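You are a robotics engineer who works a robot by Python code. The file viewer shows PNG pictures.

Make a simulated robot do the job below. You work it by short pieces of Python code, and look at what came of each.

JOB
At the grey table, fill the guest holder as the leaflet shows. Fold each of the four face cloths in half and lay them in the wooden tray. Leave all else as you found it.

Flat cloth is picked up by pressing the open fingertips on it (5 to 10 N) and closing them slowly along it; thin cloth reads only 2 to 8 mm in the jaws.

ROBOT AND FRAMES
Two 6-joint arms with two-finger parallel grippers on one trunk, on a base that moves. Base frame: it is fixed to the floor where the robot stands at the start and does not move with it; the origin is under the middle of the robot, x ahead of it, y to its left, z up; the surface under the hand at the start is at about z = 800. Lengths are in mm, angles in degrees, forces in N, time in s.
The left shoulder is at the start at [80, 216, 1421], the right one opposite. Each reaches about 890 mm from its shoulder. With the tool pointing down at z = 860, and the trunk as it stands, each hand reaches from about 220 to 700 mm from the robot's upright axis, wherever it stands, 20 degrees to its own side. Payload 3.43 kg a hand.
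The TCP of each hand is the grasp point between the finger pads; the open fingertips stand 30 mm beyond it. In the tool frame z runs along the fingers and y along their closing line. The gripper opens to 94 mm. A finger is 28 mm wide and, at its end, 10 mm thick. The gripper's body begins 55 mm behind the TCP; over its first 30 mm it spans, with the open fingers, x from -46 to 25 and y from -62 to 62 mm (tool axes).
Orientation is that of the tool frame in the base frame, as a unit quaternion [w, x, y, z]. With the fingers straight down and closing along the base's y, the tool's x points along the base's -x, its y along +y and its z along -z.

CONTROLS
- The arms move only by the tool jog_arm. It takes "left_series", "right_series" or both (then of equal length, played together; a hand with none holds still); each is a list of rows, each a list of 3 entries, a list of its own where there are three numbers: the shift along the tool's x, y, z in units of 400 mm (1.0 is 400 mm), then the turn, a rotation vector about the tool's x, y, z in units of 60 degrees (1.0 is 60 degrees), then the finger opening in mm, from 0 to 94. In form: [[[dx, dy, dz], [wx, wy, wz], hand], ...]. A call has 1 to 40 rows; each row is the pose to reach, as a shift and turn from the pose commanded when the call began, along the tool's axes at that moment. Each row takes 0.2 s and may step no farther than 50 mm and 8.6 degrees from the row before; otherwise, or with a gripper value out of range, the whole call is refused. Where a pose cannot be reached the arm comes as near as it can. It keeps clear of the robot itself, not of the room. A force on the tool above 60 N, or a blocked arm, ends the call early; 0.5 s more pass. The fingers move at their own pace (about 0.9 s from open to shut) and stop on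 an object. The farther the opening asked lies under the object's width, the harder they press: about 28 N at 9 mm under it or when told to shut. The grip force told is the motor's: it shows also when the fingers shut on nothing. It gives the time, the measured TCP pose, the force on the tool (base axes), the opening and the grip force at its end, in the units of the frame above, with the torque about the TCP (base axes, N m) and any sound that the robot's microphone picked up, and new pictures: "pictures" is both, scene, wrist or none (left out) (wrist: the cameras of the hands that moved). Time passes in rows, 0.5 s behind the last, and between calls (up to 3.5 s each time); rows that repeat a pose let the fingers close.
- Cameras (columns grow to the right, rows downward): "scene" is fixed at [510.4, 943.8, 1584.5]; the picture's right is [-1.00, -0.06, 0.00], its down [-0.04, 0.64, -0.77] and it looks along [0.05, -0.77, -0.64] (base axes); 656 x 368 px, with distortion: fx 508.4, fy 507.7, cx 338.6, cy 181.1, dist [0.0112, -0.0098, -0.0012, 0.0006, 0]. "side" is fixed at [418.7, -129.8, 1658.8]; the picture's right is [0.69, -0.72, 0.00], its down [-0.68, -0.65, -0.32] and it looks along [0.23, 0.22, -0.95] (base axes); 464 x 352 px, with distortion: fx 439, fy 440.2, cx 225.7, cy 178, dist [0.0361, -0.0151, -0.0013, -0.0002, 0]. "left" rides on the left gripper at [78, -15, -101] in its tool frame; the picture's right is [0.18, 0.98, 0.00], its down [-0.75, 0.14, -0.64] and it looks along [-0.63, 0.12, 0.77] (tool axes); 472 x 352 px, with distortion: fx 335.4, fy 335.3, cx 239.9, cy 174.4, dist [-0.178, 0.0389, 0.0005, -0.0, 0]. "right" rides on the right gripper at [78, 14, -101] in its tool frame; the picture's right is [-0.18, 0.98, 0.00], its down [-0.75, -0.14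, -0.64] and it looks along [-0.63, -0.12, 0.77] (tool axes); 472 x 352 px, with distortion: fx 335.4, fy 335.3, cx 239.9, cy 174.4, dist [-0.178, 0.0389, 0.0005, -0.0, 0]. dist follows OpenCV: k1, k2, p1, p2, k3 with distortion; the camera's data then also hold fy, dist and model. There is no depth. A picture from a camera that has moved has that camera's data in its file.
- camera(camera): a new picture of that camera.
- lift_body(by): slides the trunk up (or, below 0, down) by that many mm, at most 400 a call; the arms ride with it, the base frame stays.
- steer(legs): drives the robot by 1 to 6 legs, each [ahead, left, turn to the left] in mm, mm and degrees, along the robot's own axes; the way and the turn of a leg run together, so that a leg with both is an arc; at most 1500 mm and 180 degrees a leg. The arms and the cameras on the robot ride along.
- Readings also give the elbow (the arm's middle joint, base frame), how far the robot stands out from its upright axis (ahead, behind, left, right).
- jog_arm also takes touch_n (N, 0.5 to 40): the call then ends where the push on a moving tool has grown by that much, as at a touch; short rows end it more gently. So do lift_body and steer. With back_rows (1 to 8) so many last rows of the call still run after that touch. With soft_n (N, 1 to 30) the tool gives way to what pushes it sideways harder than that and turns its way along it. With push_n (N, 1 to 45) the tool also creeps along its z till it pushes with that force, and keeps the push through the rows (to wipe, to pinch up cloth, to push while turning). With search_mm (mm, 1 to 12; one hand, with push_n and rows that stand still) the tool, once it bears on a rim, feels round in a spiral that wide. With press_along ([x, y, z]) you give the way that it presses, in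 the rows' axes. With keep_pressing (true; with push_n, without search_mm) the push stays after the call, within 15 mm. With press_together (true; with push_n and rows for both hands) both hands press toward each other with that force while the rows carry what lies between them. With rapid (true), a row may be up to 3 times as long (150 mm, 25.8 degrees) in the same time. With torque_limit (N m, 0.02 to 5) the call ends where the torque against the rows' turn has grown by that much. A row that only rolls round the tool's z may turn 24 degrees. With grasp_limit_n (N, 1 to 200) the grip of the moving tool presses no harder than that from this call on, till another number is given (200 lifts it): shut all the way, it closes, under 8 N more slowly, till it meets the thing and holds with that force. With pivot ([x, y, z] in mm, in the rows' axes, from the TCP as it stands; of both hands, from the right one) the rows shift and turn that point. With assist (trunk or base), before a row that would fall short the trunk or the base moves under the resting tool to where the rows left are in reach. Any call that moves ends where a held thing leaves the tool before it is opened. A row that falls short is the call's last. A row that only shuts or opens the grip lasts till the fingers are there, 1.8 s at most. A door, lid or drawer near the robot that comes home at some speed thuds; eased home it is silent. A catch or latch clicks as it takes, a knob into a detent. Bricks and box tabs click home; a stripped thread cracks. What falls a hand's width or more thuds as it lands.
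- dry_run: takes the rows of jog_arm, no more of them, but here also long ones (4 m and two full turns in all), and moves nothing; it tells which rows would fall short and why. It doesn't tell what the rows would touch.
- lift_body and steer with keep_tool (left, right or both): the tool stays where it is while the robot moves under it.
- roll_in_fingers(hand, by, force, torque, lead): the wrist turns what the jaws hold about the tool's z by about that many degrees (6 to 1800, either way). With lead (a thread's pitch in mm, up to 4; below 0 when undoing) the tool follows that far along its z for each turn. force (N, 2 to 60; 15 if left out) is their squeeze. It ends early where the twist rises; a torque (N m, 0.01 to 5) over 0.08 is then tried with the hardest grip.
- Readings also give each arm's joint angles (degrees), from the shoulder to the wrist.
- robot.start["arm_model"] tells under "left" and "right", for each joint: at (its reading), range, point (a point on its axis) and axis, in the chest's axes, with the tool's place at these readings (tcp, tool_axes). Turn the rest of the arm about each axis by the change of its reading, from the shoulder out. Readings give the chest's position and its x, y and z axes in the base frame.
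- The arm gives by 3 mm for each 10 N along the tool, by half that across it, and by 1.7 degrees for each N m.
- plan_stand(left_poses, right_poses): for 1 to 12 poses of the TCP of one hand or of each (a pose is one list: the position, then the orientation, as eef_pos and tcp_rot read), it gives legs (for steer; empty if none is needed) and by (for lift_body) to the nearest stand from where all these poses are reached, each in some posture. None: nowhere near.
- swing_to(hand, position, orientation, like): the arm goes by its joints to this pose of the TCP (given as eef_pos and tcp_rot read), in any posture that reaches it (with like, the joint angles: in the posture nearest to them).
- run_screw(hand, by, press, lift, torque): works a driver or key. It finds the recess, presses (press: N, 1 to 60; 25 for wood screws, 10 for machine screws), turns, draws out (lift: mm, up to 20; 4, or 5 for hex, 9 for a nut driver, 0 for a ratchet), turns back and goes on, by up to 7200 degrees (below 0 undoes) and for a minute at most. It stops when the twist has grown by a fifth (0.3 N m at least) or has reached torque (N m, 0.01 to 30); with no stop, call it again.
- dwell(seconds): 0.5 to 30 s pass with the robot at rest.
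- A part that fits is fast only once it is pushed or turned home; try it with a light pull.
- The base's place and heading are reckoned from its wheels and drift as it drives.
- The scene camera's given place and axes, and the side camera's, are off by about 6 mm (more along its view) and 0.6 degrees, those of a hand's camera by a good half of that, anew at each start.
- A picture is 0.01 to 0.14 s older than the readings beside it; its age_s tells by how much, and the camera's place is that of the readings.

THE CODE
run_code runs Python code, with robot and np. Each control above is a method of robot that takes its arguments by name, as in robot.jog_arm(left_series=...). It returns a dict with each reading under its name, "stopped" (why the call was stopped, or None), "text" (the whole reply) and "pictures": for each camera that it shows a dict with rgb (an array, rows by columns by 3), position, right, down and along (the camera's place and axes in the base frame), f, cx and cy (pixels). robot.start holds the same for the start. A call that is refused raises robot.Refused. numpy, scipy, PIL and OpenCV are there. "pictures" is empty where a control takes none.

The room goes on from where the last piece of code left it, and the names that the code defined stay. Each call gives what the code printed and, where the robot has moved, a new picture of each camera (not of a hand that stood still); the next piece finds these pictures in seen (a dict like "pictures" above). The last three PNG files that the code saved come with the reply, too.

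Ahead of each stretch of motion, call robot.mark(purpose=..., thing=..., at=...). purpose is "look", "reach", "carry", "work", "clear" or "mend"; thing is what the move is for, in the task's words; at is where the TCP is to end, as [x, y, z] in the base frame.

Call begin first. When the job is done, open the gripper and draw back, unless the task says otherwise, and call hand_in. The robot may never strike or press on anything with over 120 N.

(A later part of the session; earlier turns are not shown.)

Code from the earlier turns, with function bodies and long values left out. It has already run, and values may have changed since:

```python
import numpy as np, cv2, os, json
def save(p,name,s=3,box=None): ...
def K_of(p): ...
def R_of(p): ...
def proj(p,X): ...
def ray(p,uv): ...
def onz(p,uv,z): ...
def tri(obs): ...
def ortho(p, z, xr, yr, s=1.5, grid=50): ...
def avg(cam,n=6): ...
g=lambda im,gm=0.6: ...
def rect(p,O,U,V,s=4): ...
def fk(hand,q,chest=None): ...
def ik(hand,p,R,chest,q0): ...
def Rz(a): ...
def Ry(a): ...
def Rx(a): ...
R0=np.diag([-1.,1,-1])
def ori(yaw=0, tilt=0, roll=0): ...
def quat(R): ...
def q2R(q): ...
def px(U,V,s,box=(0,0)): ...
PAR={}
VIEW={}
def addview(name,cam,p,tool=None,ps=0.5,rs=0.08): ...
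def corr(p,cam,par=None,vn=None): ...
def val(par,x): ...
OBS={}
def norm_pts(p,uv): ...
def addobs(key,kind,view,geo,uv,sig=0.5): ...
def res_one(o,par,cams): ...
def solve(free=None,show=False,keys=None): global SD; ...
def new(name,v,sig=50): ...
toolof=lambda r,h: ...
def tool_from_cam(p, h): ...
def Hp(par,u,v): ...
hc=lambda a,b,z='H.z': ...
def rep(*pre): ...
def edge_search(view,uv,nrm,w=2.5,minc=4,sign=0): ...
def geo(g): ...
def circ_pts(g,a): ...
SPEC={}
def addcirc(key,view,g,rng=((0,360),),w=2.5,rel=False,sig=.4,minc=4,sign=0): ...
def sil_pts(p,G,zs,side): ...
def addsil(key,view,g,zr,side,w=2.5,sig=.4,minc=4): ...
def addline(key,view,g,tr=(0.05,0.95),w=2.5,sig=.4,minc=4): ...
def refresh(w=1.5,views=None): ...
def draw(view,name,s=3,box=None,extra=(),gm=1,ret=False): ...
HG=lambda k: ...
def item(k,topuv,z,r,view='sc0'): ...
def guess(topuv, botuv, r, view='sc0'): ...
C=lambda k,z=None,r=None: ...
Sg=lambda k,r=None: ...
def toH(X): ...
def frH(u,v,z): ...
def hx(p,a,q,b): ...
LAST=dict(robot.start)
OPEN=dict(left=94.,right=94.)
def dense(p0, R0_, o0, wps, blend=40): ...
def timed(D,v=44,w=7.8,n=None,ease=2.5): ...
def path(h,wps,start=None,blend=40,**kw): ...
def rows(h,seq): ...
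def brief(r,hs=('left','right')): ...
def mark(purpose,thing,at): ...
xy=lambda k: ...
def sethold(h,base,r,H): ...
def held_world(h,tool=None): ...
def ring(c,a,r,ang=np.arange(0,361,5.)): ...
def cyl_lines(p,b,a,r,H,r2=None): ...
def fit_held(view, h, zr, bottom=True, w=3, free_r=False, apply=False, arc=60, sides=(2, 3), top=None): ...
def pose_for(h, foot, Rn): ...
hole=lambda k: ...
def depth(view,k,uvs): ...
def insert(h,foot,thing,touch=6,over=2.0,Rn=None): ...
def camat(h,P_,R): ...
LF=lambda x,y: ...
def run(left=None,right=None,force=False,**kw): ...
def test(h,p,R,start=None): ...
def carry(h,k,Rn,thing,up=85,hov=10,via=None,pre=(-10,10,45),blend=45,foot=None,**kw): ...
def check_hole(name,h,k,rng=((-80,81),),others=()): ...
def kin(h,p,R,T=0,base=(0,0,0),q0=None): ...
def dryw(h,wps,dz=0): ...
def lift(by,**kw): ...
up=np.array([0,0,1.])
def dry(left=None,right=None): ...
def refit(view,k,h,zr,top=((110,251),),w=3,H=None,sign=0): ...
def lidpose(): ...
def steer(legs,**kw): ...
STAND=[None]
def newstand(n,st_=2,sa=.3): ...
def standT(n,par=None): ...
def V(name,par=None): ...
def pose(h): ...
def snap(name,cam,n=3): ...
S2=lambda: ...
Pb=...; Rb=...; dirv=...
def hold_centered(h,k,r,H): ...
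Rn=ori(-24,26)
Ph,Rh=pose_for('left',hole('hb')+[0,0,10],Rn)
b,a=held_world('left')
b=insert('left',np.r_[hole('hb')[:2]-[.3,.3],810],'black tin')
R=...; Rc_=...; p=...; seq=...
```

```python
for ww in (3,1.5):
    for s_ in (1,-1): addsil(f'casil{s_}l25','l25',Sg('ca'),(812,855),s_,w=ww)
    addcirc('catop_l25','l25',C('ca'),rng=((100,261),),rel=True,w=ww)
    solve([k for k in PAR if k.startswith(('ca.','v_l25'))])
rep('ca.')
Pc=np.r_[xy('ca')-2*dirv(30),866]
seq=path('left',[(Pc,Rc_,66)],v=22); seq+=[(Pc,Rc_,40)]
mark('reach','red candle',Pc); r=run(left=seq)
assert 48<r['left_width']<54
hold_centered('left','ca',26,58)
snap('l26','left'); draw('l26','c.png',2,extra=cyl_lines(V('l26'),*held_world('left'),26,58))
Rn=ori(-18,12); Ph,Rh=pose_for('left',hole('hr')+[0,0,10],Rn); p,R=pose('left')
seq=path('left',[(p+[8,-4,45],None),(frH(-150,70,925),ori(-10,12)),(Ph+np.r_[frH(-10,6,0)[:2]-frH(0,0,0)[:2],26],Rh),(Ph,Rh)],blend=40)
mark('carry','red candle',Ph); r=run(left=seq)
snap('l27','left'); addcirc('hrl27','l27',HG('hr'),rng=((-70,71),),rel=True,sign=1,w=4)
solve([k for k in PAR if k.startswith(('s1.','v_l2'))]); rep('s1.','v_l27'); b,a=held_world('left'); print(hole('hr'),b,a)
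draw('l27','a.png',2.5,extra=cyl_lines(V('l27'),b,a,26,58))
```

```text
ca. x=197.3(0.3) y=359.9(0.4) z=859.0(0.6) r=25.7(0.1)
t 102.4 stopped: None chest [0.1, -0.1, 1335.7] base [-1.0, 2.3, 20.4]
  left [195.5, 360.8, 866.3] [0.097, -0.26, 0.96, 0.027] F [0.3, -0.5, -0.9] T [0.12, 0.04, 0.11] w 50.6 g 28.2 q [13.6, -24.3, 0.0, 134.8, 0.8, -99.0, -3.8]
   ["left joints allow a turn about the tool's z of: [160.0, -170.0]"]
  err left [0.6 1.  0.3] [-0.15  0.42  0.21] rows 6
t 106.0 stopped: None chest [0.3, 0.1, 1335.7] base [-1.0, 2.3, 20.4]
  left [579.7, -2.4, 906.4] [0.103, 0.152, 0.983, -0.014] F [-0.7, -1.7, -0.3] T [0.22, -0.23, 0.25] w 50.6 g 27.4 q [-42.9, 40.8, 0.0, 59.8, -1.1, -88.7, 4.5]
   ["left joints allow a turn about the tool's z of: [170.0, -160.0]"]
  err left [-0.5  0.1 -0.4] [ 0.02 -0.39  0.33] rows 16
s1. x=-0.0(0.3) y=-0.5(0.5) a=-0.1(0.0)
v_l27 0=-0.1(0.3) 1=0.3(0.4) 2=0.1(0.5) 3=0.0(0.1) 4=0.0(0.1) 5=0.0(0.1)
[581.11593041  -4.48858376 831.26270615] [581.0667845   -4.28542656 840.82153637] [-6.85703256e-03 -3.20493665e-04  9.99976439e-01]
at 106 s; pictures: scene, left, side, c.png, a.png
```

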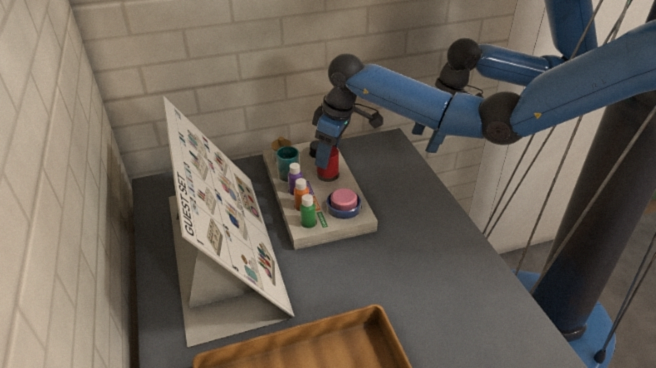

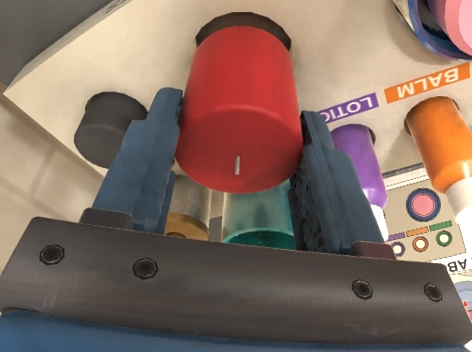

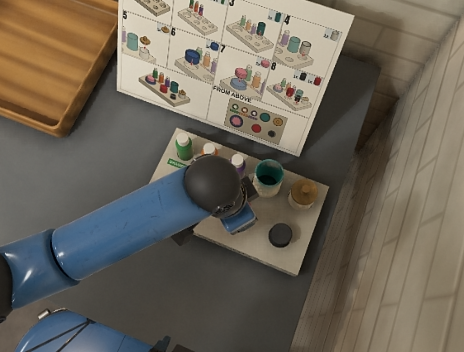

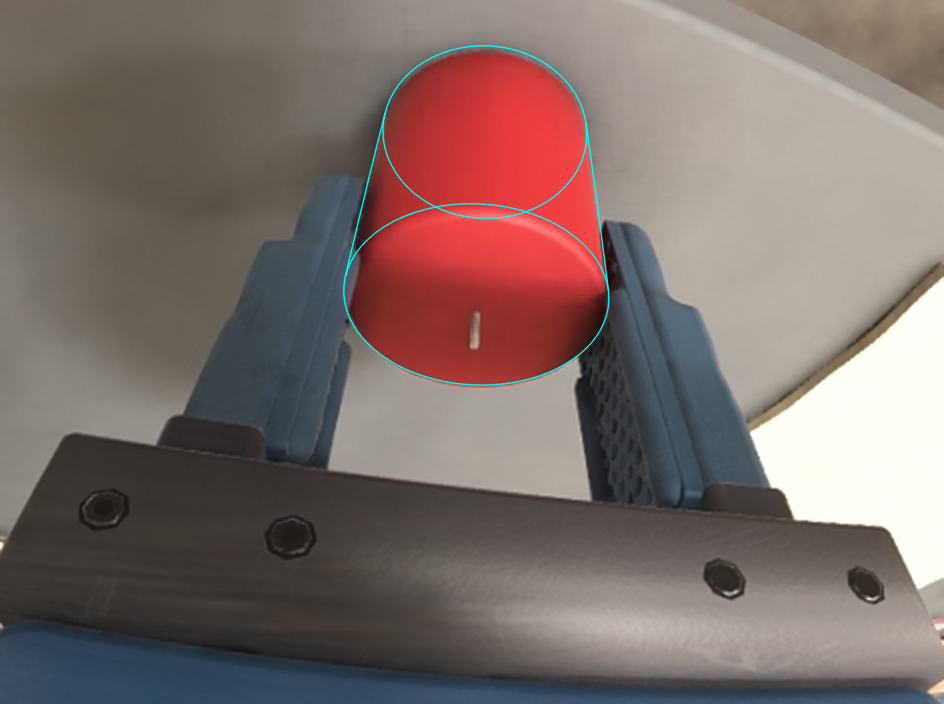

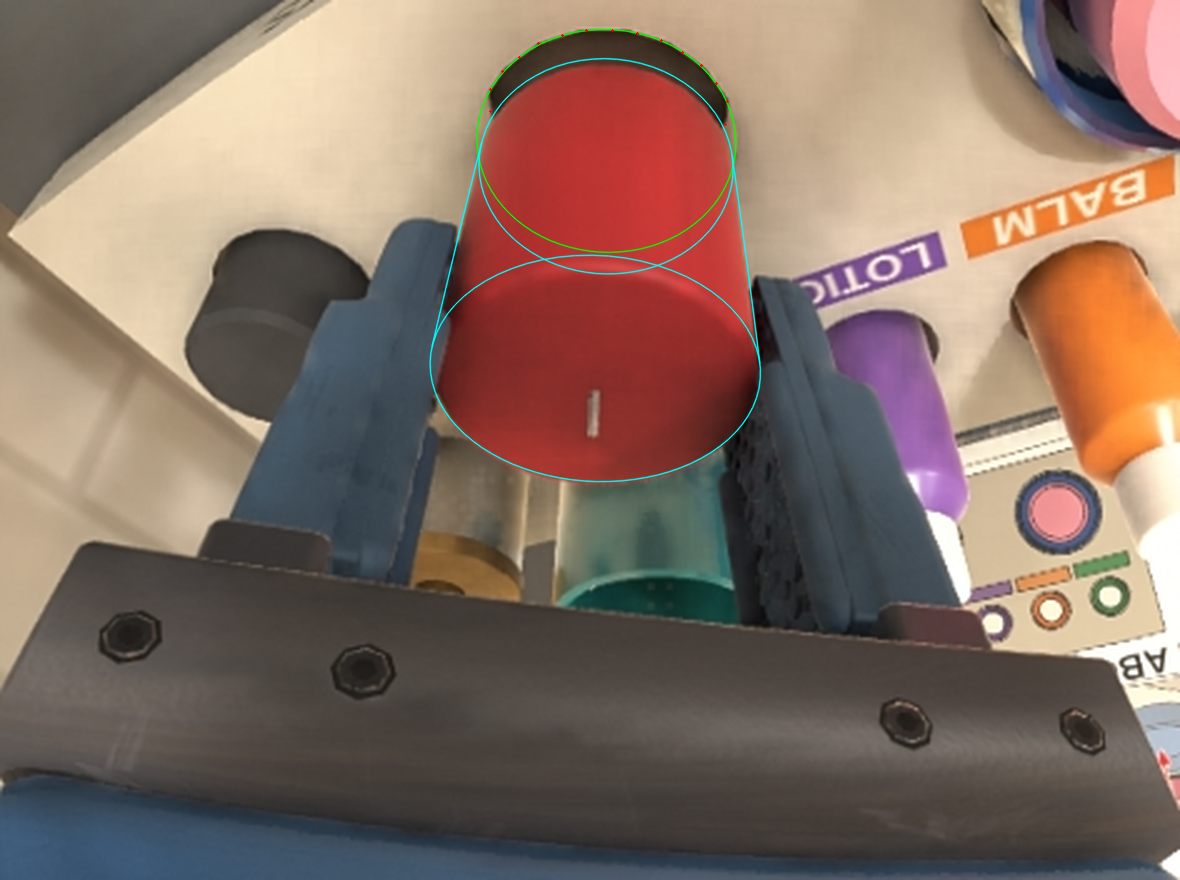

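```python
b=insert('left',np.r_[hole('hr')[:2],810],'red candle')
HA=PAR['H.a']
def orthoH(view,z,ur,vr,s=1.5,grid=50,mask=None,gm=1):
    p=V(view) if isinstance(view,str) else view
    us=np.arange(ur[1],ur[0],-1/s); vs=np.arange(vr[1],vr[0],-1/s); Vv,Uu=np.meshgrid(vs,us)
    X=np.stack(Hp(PAR,Uu.ravel(),Vv.ravel())+[np.full(Uu.size,z)],1); uv=proj(p,X).reshape(Uu.shape+(2,)).astype(np.float32)
    im=cv2.remap(g(p['rgb'],gm),uv[...,0],uv[...,1],cv2.INTER_CUBIC)
    if grid: im=gridH(im,ur,vr,s,grid)
    return im
def gridH(im,ur,vr,s,grid=50):
    ov=im.copy(); U=range(int(np.ceil(ur[0]/grid))*grid,int(ur[1]),grid); W=range(int(np.ceil(vr[0]/grid))*grid,int(vr[1]),grid)
    for x in U: r_=int(round((ur[1]-x)*s)); cv2.line(ov,(0,r_),(im.shape[1],r_),(0,0,255),1)
    for y in W: c=int(round((vr[1]-y)*s)); cv2.line(ov,(c,0),(c,im.shape[0]),(0,0,255),1)
    im=cv2.addWeighted(ov,0.3,im,0.7,0)
    for x in U: cv2.putText(im,str(x),(2,int((ur[1]-x)*s)-2),0,0.42,(255,0,0),1)
    for y in W: cv2.putText(im,str(y),(int((vr[1]-y)*s)+2,12),0,0.42,(255,0,0),1)
    return im
ur,vr=(-350,450),(330,1350)
save(np.hstack([orthoH('l8',804,ur,vr,.85),orthoH('l25',804,ur,vr,.85)]),'a.png',1)
save(np.hstack([orthoH('l1',847,ur,vr,.85),orthoH('sd0',847,ur,vr,.85)]),'b.png',1)
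```

```text
t 107.7 stopped: None chest [-0.4, 0.1, 1335.8] base [-1.0, 2.3, 20.4]
  left [580.3, -2.7, 876.2] [0.101, 0.156, 0.982, -0.015] F [-0.2, -1.5, 3.9] T [0.27, -0.3, 0.1] w 50.6 g 28.4 q [-42.8, 41.1, 0.0, 53.8, -0.9, -83.2, 4.0]
   ["left joints allow a turn about the tool's z of: [170.0, -160.0]"]
  err left [ 0.1 -0.1  2.6] [-0.02 -0.17 -0.48] rows 5
foot [581.4  -4.6 810.6] target [581.1  -4.5 810. ]
at 108 s; pictures: scene, left, side, a.png, b.png
```

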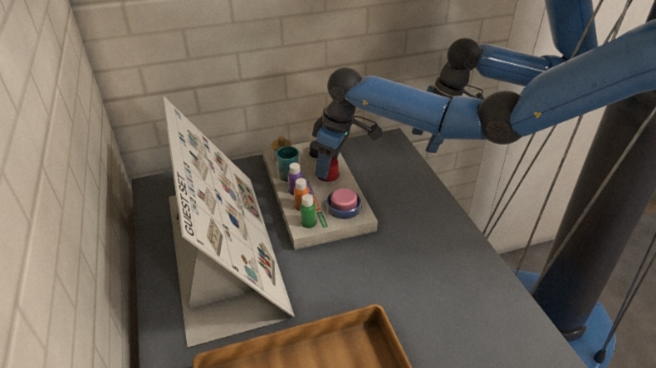

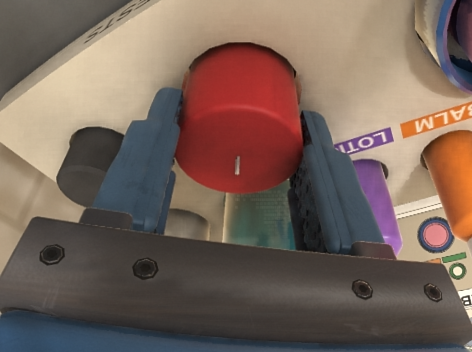

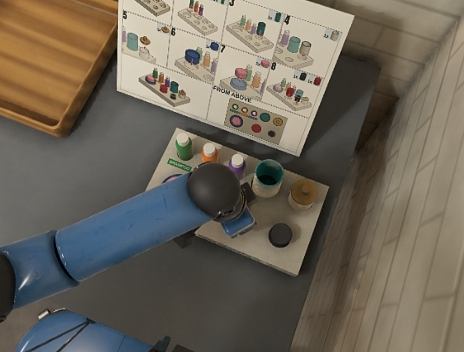

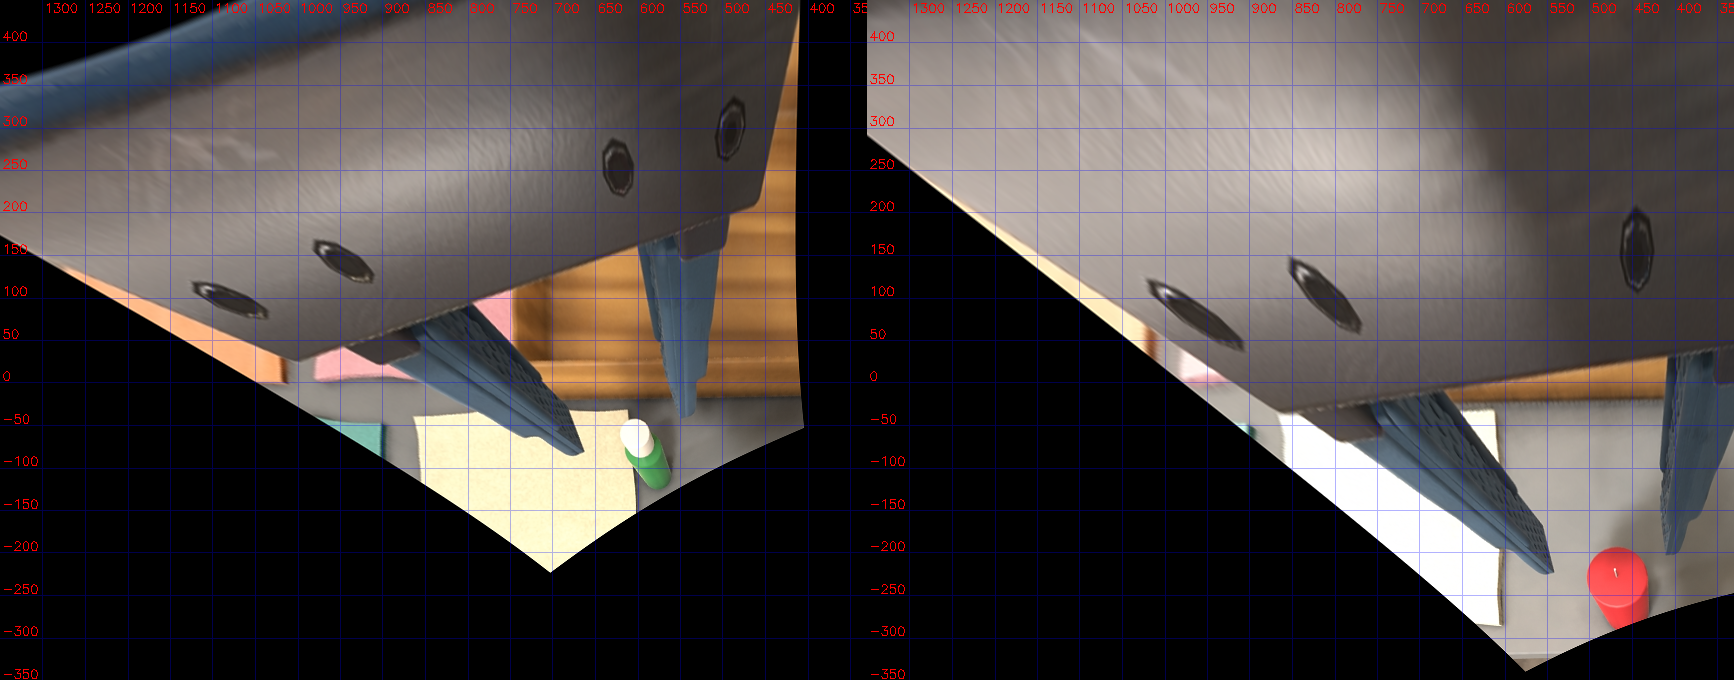

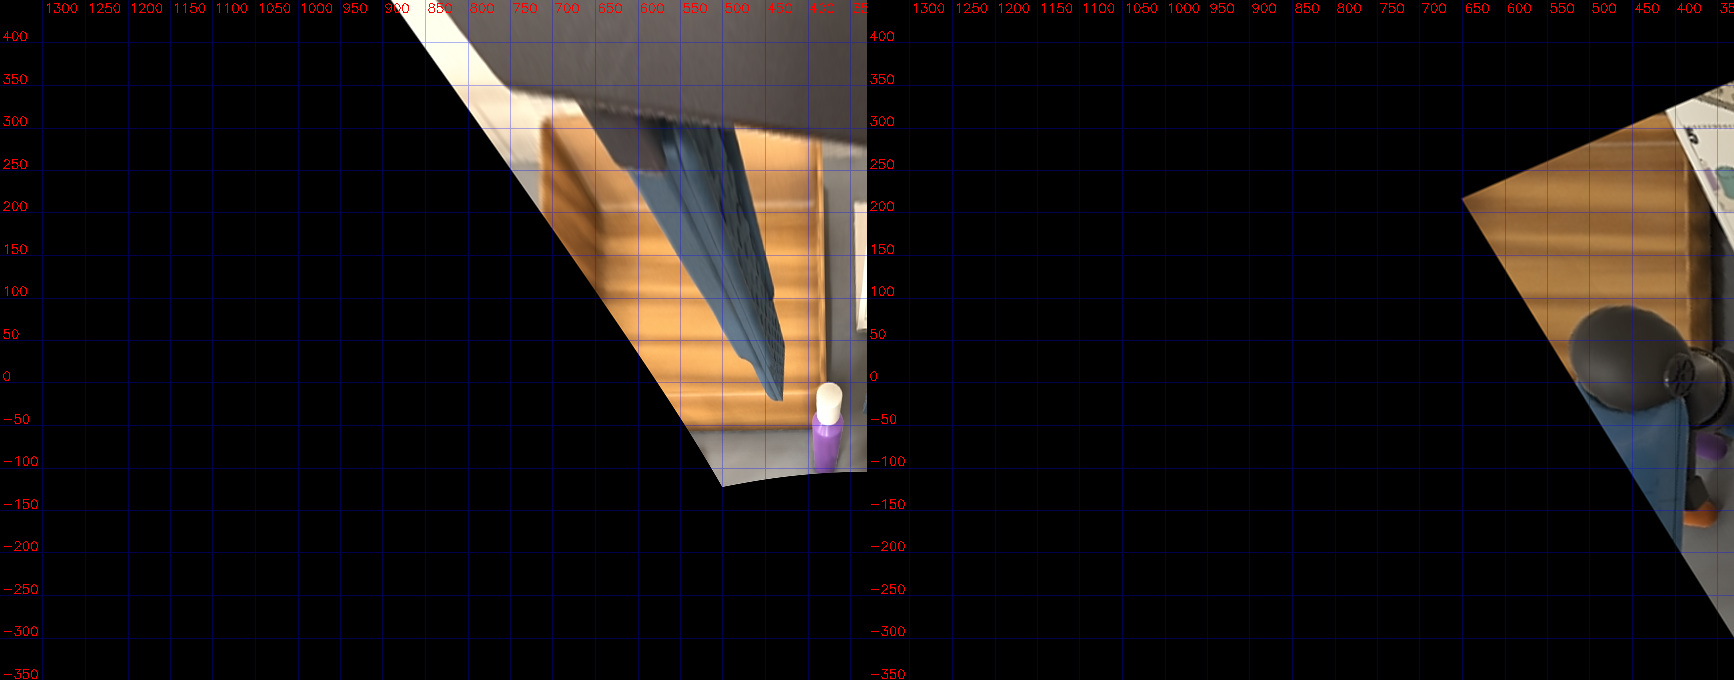

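```python
print(LAST['stands out'],LAST['chest position'],LAST['chest axes'],toH(np.array([0,0.])))
p=V('sc6')
def colring(z,r): return np.array([[r*np.cos(t),r*np.sin(t),z] for t in np.radians(np.arange(0,361,5))])
ex=[colring(800,80),colring(800,160),np.array([[0,0,z] for z in np.linspace(100,1400,10)]),np.array([frH(-312,v,801) for v in np.linspace(-190,700,10)]),colring(250,250)]
draw('sc5','a.png',4,(430,0,656,368),extra=ex,gm=.7); draw('sc6','b.png',4,(430,0,656,368),extra=ex,gm=.7)
save(np.vstack([draw('sd4',None,5,(0,260,260,352),extra=ex,gm=.7,ret=True),draw('sd6',None,5,(0,260,260,352),extra=ex,gm=.7,ret=True)]),'c.png',1)
```

```text
[580.0, 370.0, 360.0, 360.0] [-0.4, 0.1, 1335.8] [[0.9355, 0.3534, 0.0003], [-0.3534, 0.9355, -0.0002], [-0.0003, 0.0, 1.0]] [-579.4  189.8]
at 108 s; pictures: a.png, b.png, c.png
```

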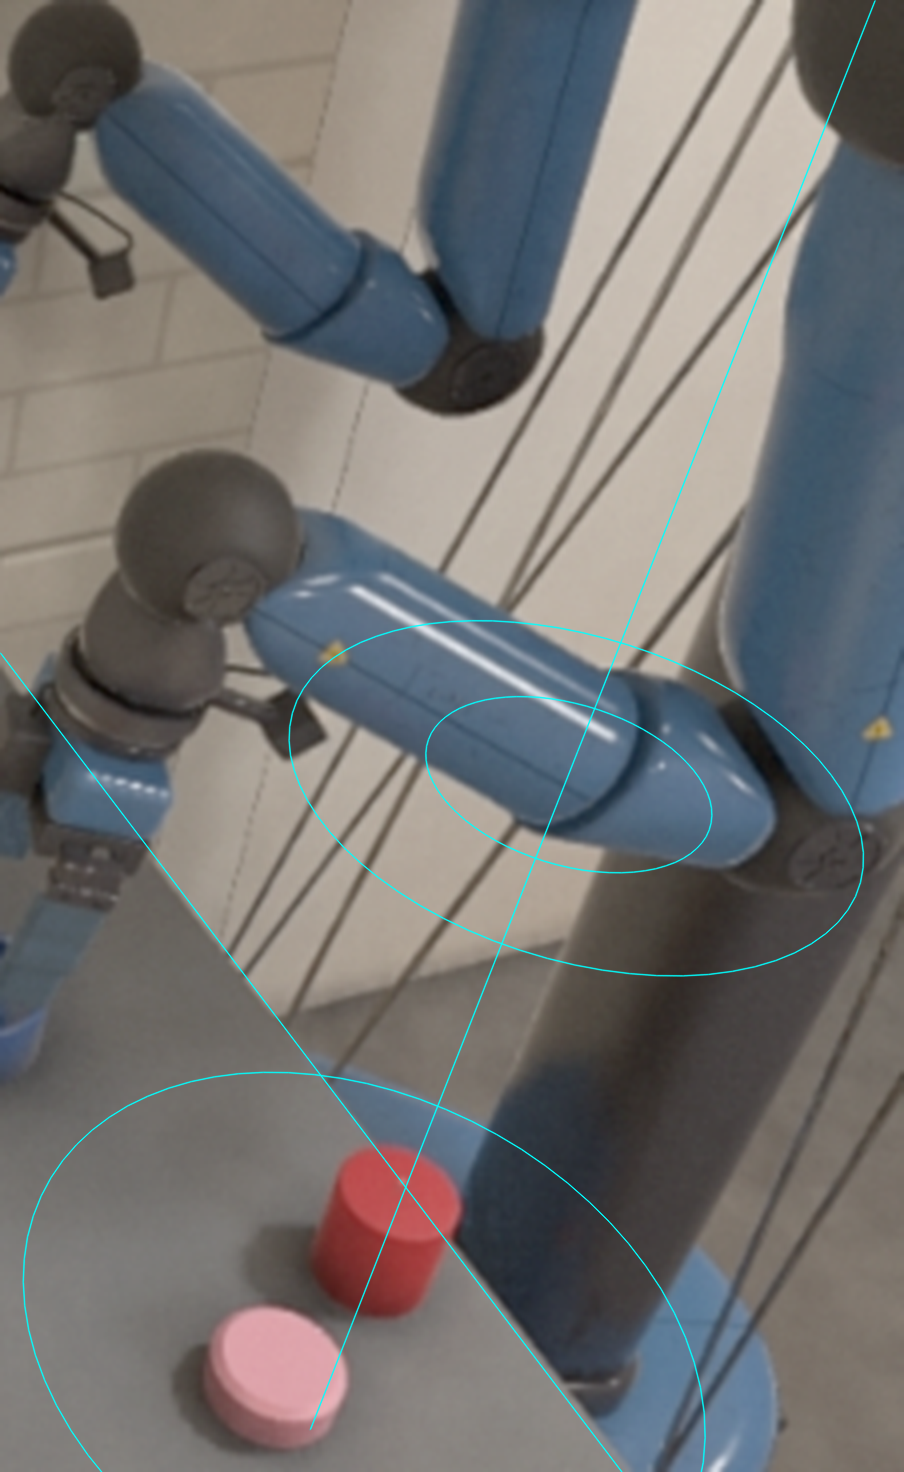

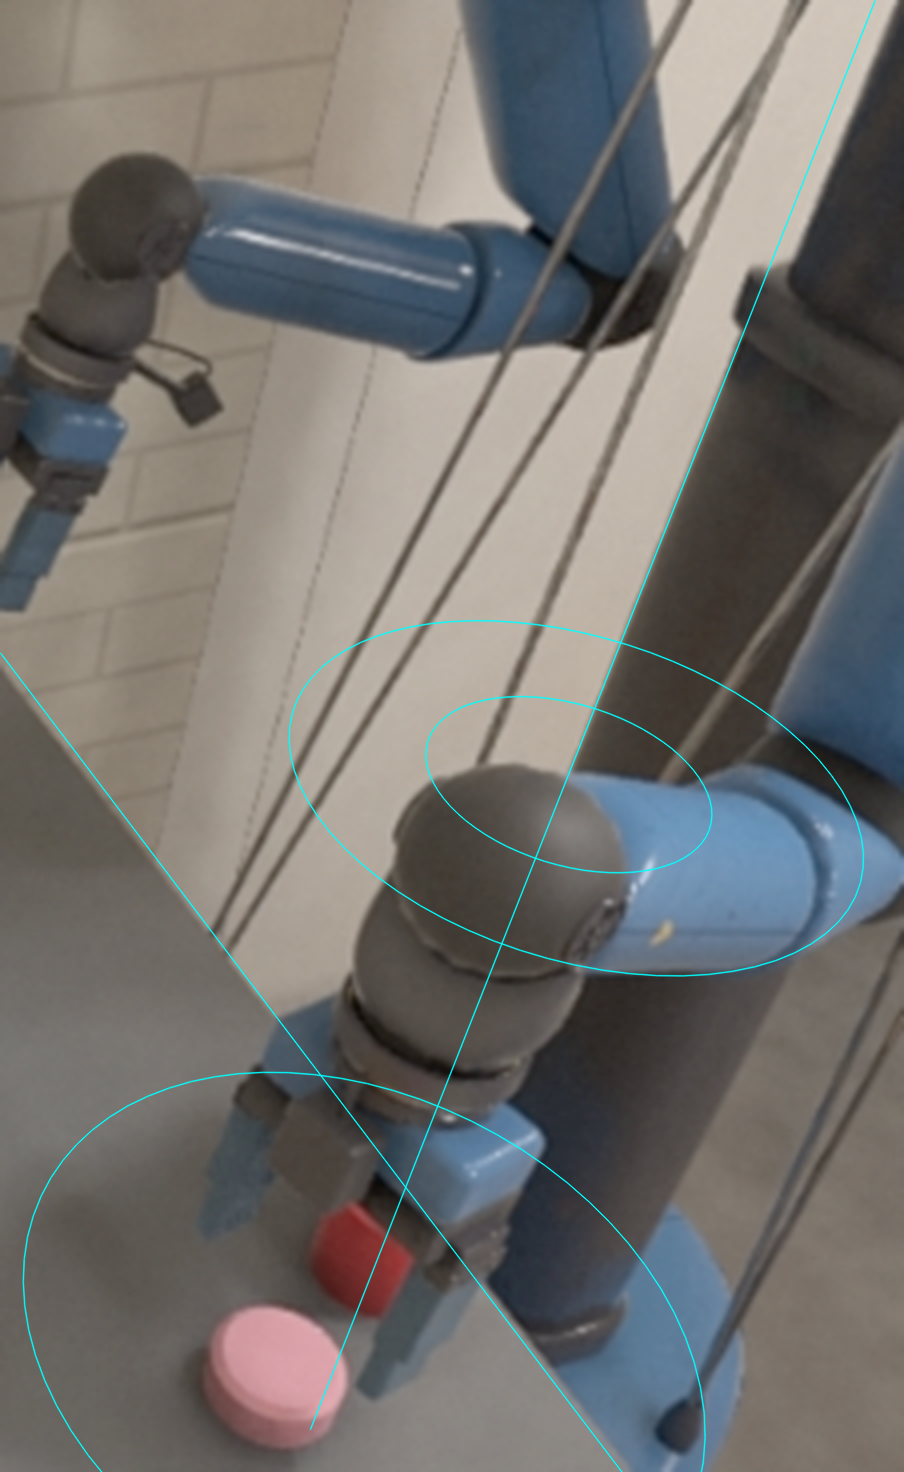

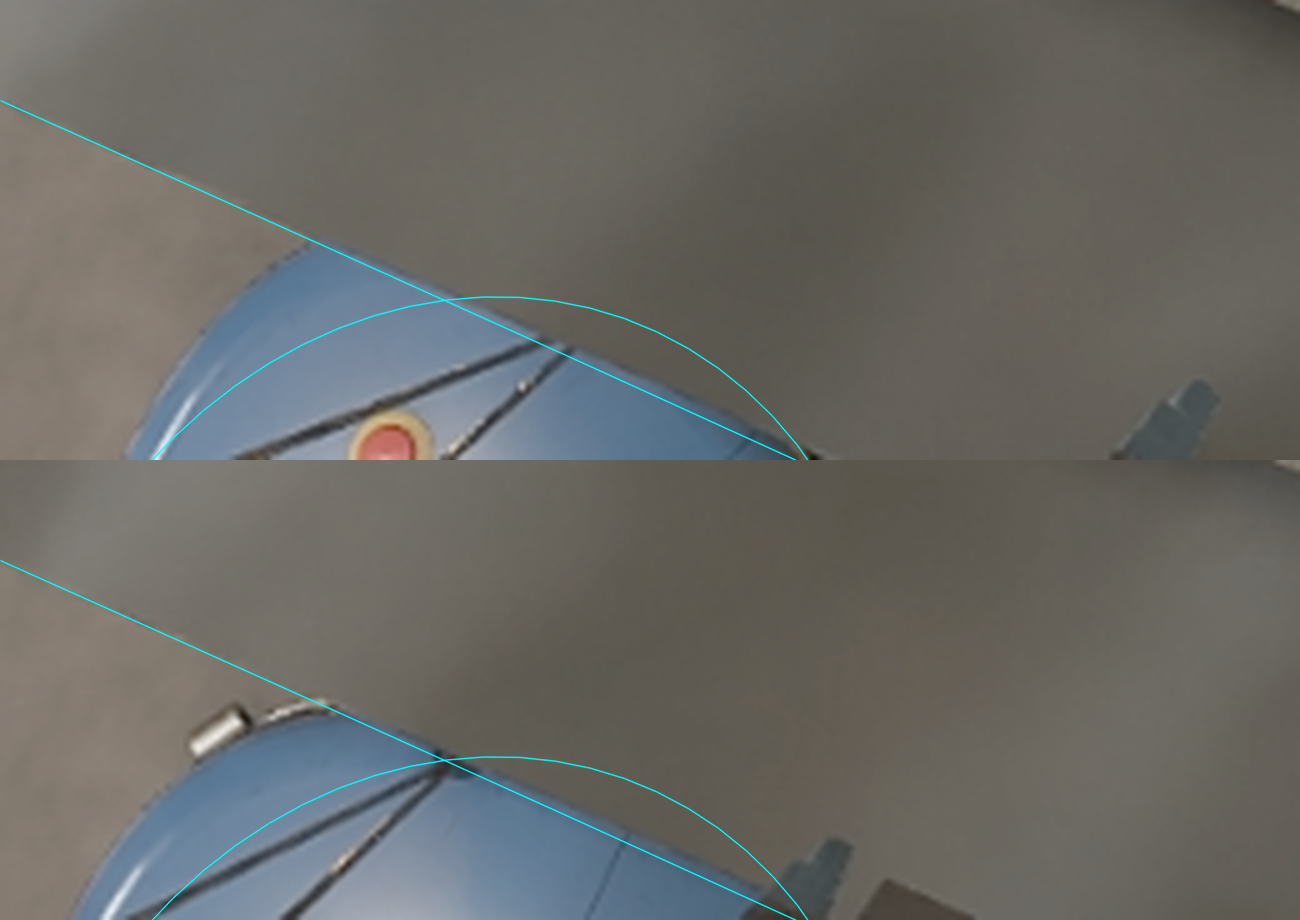

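```python
def plane(view,a,b): p=V(view); d=ray(p,[a,b]); n=np.cross(d[0],d[1]); n/=np.linalg.norm(n); return n,n@p['position']
def at_z(P1,P2,z): return np.linalg.solve(np.array([P1[0],P2[0],[0,0,1]]),[P1[1],P2[1],z])
A1=plane('sc6',px(690,0,4,(430,0)),px(215,935,4,(430,0))); A2=plane('sc6',px(800,0,4,(430,0)),px(232,950,4,(430,0)))
B1_=plane('sd6',px(125,455,5,(0,260)),px(440,305,5,(0,260))); B2_=plane('sd6',px(285,457,5,(0,260)),px(450,310,5,(0,260)))
for a_,b_ in ((A1,B2_),(A2,B1_),(A1,B1_),(A2,B2_)):
    print([ (Rz(-20.7)@at_z(a_,b_,z)).round().tolist() for z in (300,680,800,1200)])
save(g(VIEW['r4']['p']['rgb']),'a.png',3)
```

```text
[[360.0, 39.0, 300.0], [241.0, 6.0, 680.0], [203.0, -5.0, 800.0], [77.0, -40.0, 1200.0]]
[[336.0, 4.0, 300.0], [240.0, 17.0, 680.0], [209.0, 21.0, 800.0], [108.0, 36.0, 1200.0]]
[[329.0, 10.0, 300.0], [247.0, 11.0, 680.0], [221.0, 11.0, 800.0], [134.0, 12.0, 1200.0]]
[[373.0, 33.0, 300.0], [231.0, 10.0, 680.0], [186.0, 3.0, 800.0], [37.0, -22.0, 1200.0]]
at 108 s; pictures: a.png
```

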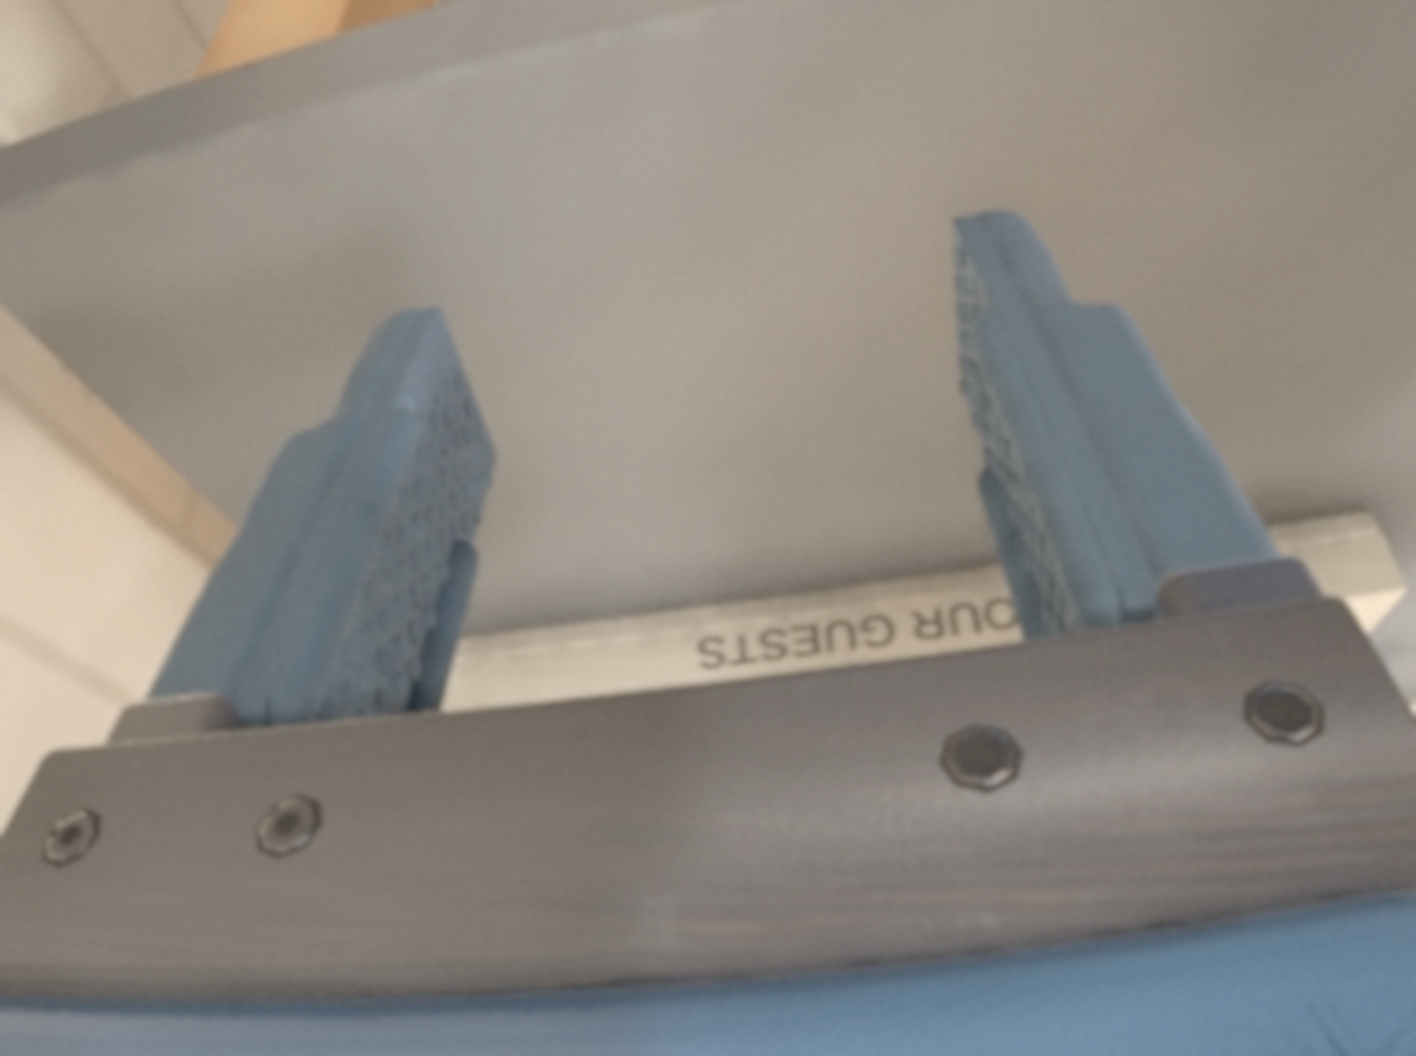

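```python
for Pn in (A1,A2):
    out=[]
    for z,y in ((250,-125),(700,-95),(800,-85),(800,-40)):
        n=Rz(-20.7)@Pn[0]; out.append(round((Pn[1]-n[1]*y-n[2]*z)/n[0]))
    print('stay ahead at z 250,700,800,800:',out)
HA=PAR['H.a']
def cR(h,tilt=0,dyaw=0): return Rz(HA+dyaw)@Ry(-tilt)@Rz(-90 if h=='left' else 90)@R0
def tipP(u,v,z,R): return frH(u,v,z)-30*R[:,2]     # TCP for fingertip middle at (u,v,z)
def bas(u0,v0): return tuple(frH(u0,v0,0)[:2])+(HA,)
QL=[-10,10,0,100,0,-95,-75]; QR=[-10,10,0,100,0,-95,-75]
def both(nm,u,vc,z,tilt,b,half=95,T=-85):
    print(nm,*[kin(h,tipP(u,vc+s*half,z,cR(h,tilt)),cR(h,tilt),T,b,QL) for h,s in (('left',1),('right',-1))])
b=bas(-510,610)
both('hover',-130,731,925,24,b); both('pinch',-160,731,804,0,b); both('l1',-150,731,860,12,b); both('l2',-115,731,925,26,b); both('l3',-60,731,980,35,b); both('over',100,600,980,35,b)
both('touch',285,547,925,35,b); both('end',185,547,815,20,b); both('near touch',150,547,925,25,b); both('near end',45,547,815,5,b)
b=bas(-510,830); both('pink',130,855,804,0,b); both('pink hov',130,855,930,12,b); both('pink up',130,855,980,25,b)
```

```text
stay ahead at z 250,700,800,800: [190, 125, 114, 164]
stay ahead at z 250,700,800,800: [193, 96, 78, 134]
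hover ([0, -17, 0, 144, 0, -103, -90], 0.0, [8, 215, 979]) ([-50, 1, 0, 127, -19, -111, -50], 0.0, [108, -183, 974])
pinch ([0, -13, 0, 121, 0, -108, -90], 0.0, [37, 216, 974]) ([-42, 2, 0, 106, 0, -108, -48], 0.0, [117, -183, 975])
l1 ([0, -17, 0, 134, 0, -105, -90], 0.0, [12, 215, 978]) ([-46, 0, 0, 118, -9, -109, -47], 0.0, [105, -189, 974])
l2 ([0, -16, 0, 143, 0, -100, -90], 0.0, [15, 215, 978]) ([-49, 1, 0, 126, -20, -108, -51], 0.0, [110, -181, 975])
l3 ([0, -8, 0, 143, 0, -101, -90], 0.0, [66, 216, 972]) ([-46, 7, 0, 126, -25, -106, -57], 0.0, [137, -157, 981])
over ([-18, 18, 0, 111, -10, -95, -76], 0.0, [218, 170, 1002]) ([-16, 17, 0, 112, -9, -95, -78], 0.0, [216, -178, 1000])
touch ([-18, 47, 0, 50, -11, -64, -71], 0.0, [355, 128, 1114]) ([-6, 41, 0, 61, -4, -67, -84], 0.0, [344, -190, 1086])
end ([-19, 37, 0, 54, -7, -72, -70], 0.0, [314, 135, 1069]) ([-6, 31, 0, 64, -2, -75, -84], 0.0, [297, -192, 1044])
near touch ([-21, 30, 0, 85, -9, -91, -71], 0.0, [277, 140, 1039]) ([-7, 25, 0, 93, -3, -93, -84], 0.0, [265, -194, 1023])
near end ([-22, 22, 0, 80, -2, -98, -68], 0.0, [240, 151, 1015]) ([-7, 17, 0, 88, -1, -100, -83], 0.0, [221, -198, 1001])
pink ([-10, 38, 0, 53, 0, -91, -80], 0.0, [327, 174, 1071]) ([-15, 40, 0, 48, 0, -89, -75], 0.0, [334, -150, 1083])
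pink hov ([-11, 32, 0, 86, -2, -106, -80], 0.0, [297, 175, 1047]) ([-16, 33, 0, 83, -3, -104, -75], 0.0, [301, -153, 1054])
pink up ([-12, 27, 0, 101, -5, -103, -80], 0.0, [272, 176, 1029]) ([-18, 28, 0, 98, -7, -102, -76], 0.0, [276, -154, 1035])
at 108 s; pictures: none, as the robot has not moved
```

```python
def base_now():
    R,t=standT(STAND[0]); c=R@np.array(LAST['chest position'])+t; ax=R@np.array(LAST['chest axes'][0]); return toH(c),np.degrees(np.arctan2(ax[1],ax[0]))-HA
(bu,bv),ba=base_now(); print(bu,bv,ba)
def pair(u,vc,z,tilt,half=95,o=50,shift=(0,0)):
    return [(tipP(u+shift[0],vc+s*half+shift[1],z,cR(h,tilt)),cR(h,tilt),o) for h,s in (('left',1),('right',-1))]
for u0,v0 in ((-520,610),(-520,640)):
    sh=(bu-u0,bv-v0)
    W=[pair(*a,shift=sh) for a in [(-130,731,925,24),(-160,731,804,0),(-150,731,860,12),(-115,731,925,26),(-60,720,980,35),(100,600,980,35),(285,547,925,35),(185,547,815,20),(150,547,925,25),(45,547,815,5)]]
    pl,Rl=pose('left'); pr,Rr=pose('right')
    L_=[(pl+[0,0,70],Rl,60),W[0][0]]+[w[0] for w in W]; R_=[(pr,Rr,60),(pr,Rr,60)]+[w[1] for w in W]
    print(u0,v0,dry(L_,R_))
```

```text
-580.0 189.5 -0.15490274415369854
-520 610 every row is in reach
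-520 640 every row is in reach
at 108 s; pictures: scene, side
```

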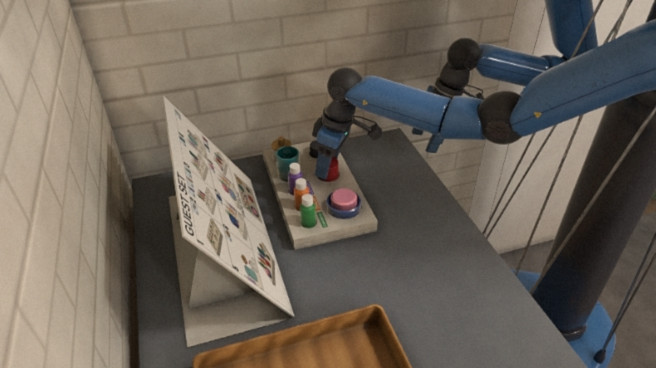

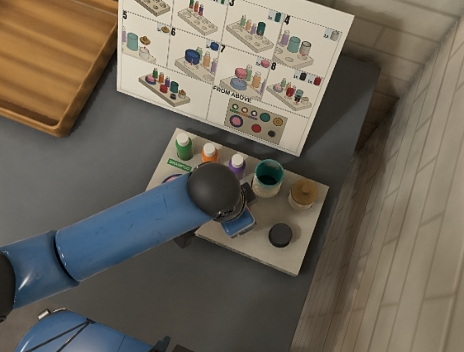

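```python
sh=(bu+520,bv-610); Hl,Hr=pair(-130,731,925,24,shift=sh)
pl,Rl=pose('left'); pr,Rr=pose('right')
sl=[(pl,Rl,66)]+path('left',[(pl+np.r_[-8*dirv(-18),68],None,66),(Hl[0],Hl[1],50)],start=(pl,Rl,66),blend=30)
s2=path('right',[(Hr[0],Hr[1],50)])
sr=[(pr,Rr,OPEN['right'])]*max(6,len(sl)-len(s2))+s2
print(len(sl),len(sr))
mark('clear','red candle',Hl[0]); r=run(sl,sr)
snap('r5','right'); snap('l28','left'); snap('sd7','side',6); snap('sc7','scene',6)
save(VIEW['sd7']['p'],'a.png',5,(125,90,345,285)); save(VIEW['sc7']['p'],'b.png',7,(250,125,400,255))
```

```text
15 20
t 113.1 stopped: None chest [0.0, -0.1, 1335.7] base [-1.0, 2.3, 20.4]
  left [275.1, 334.7, 952.9] [0.115, 0.556, 0.805, 0.17] F [-0.6, -1.3, -0.9] T [0.15, -0.23, 0.12] w 48.8 g 0.1 q [-0.2, -15.5, 0.0, 143.0, -0.4, -103.8, -89.9]
  right [343.9, 158.9, 951.8] [-0.171, 0.806, -0.555, 0.117] F [0.8, 1.2, -0.6] T [-0.43, -0.03, -0.18] w 50.2 g 0.1 q [-48.4, 2.0, 0.0, 125.6, -18.7, -110.1, -50.9]
   ["left joints allow a turn about the tool's z of: [80.0, -260.0]", "right joints allow a turn about the tool's z of: [220.0, -120.0]"]
  err left [-0.7 -1.7  0.5] [ 0.1   0.36 -0.07] rows 20
  err right [ 0.5  0.1 -0.6] [0.03 0.11 0.06] rows 20
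at 113 s; pictures: scene, right, left, side, a.png, b.png
```

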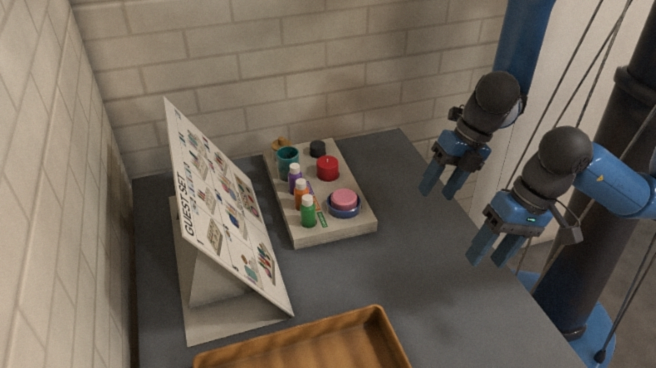

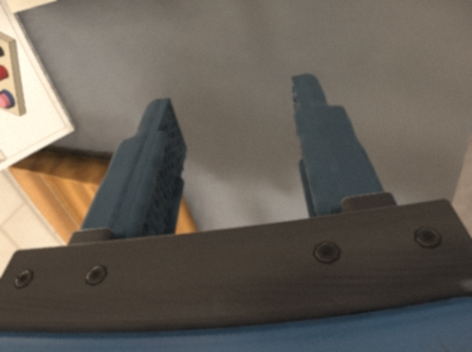

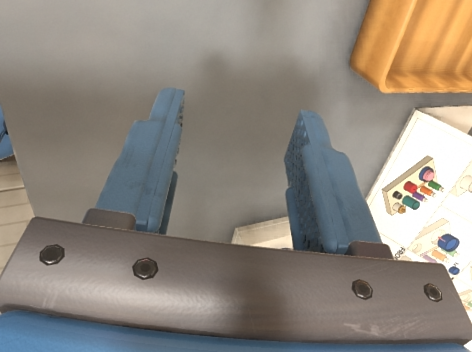

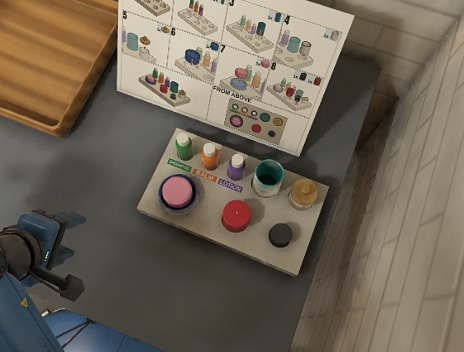

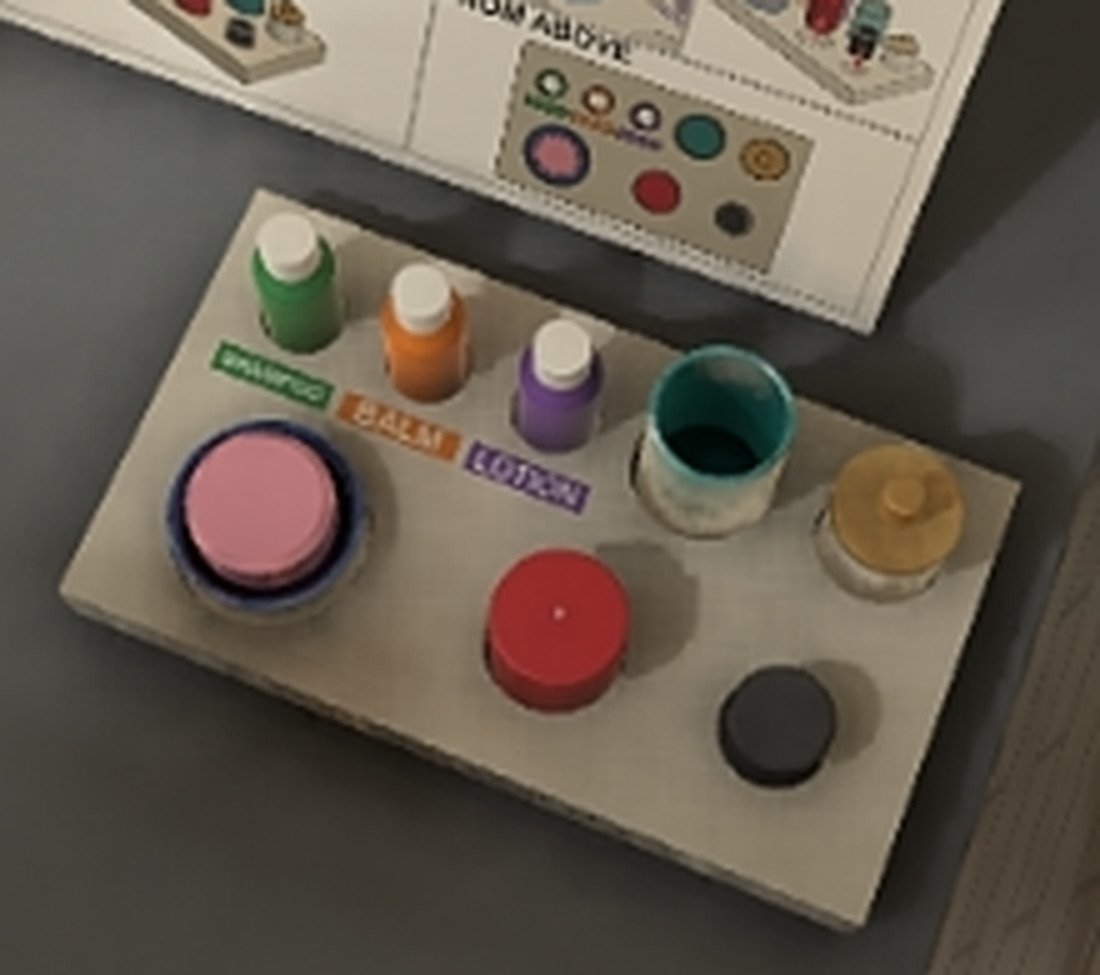

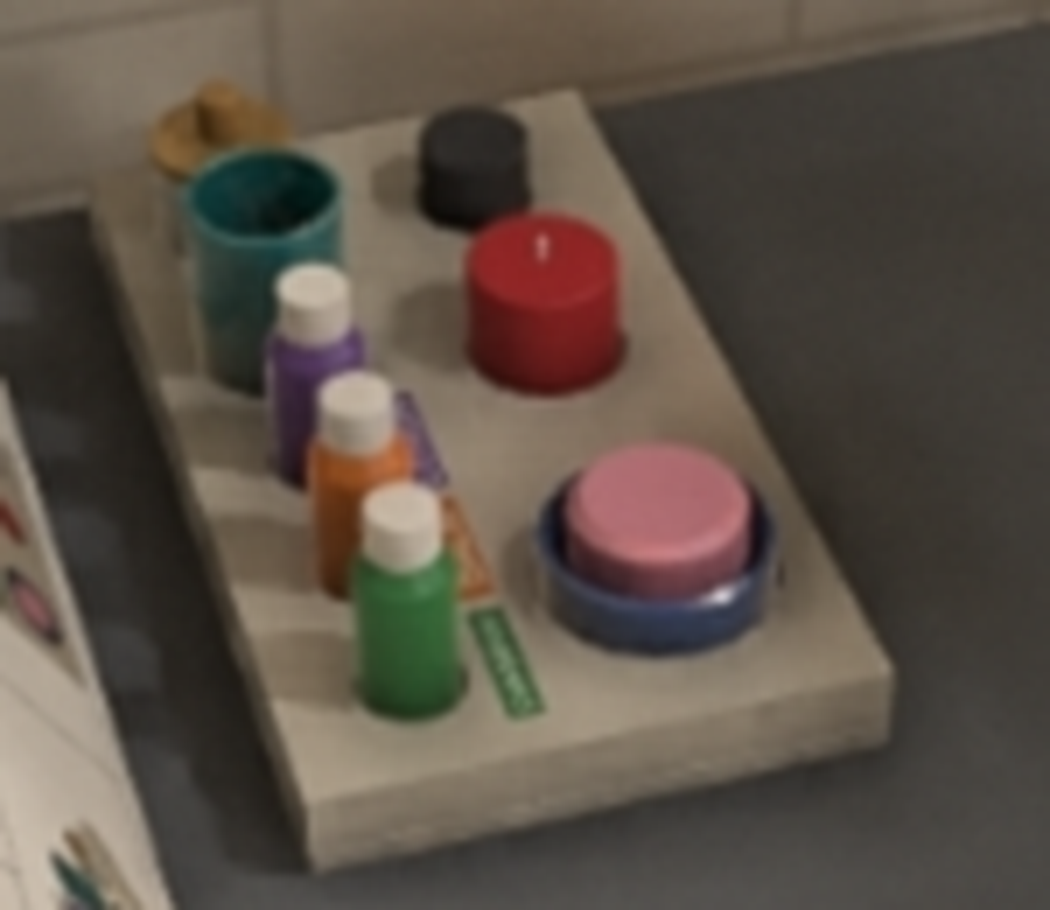

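```python
def drive_to(u0,v0,purpose,thing,**kw):
    (bu,bv),ba=base_now(); d=Rz(-ba)@np.array([u0-bu,v0-bv,0]); dw=Rz(HA)@np.array([u0-bu,v0-bv,0])
    mark(purpose,thing,pose('left')[0]+dw); r=steer([[float(d[0]),float(d[1]),float(-ba if abs(ba)>.5 else 0)]],**kw); print(base_now()); return r
r=drive_to(-520,610,'reach','yellow face cloth')
newstand('s2',4,.4); PAR['s2.y']=PAR['s1.y']; PAR['s2.a']=PAR['s1.a']
snap('r6','right'); snap('l29','left')
ur,vr=(-330,330),(380,1000)
save(np.hstack([orthoH('l29',805,ur,vr,1.3),orthoH('r6',805,ur,vr,1.3)]),'a.png',1)
```

```text
t 116.0 stopped: None chest [-91.6, 403.6, 1335.7] base [-92.9, 406.5, 20.3]
  left [184.1, 738.7, 953.6] [0.114, 0.557, 0.805, 0.171] F [-2.2, 0.6, -1.4] T [-0.05, -0.42, 0.0] w 48.8 g 0.1 q [-0.1, -15.5, 0.0, 143.1, -0.4, -103.8, -90.0]
  right [252.4, 562.1, 951.6] [-0.171, 0.805, -0.556, 0.116] F [1.4, 1.4, -0.3] T [-0.17, 0.12, -0.18] w 50.2 g 0.1 q [-48.5, 2.0, 0.0, 125.6, -18.7, -110.1, -50.9]
(array([-521.6,  599.1]), np.float64(-0.3145002566985369))
at 116 s; pictures: scene, right, left, side, a.png
```

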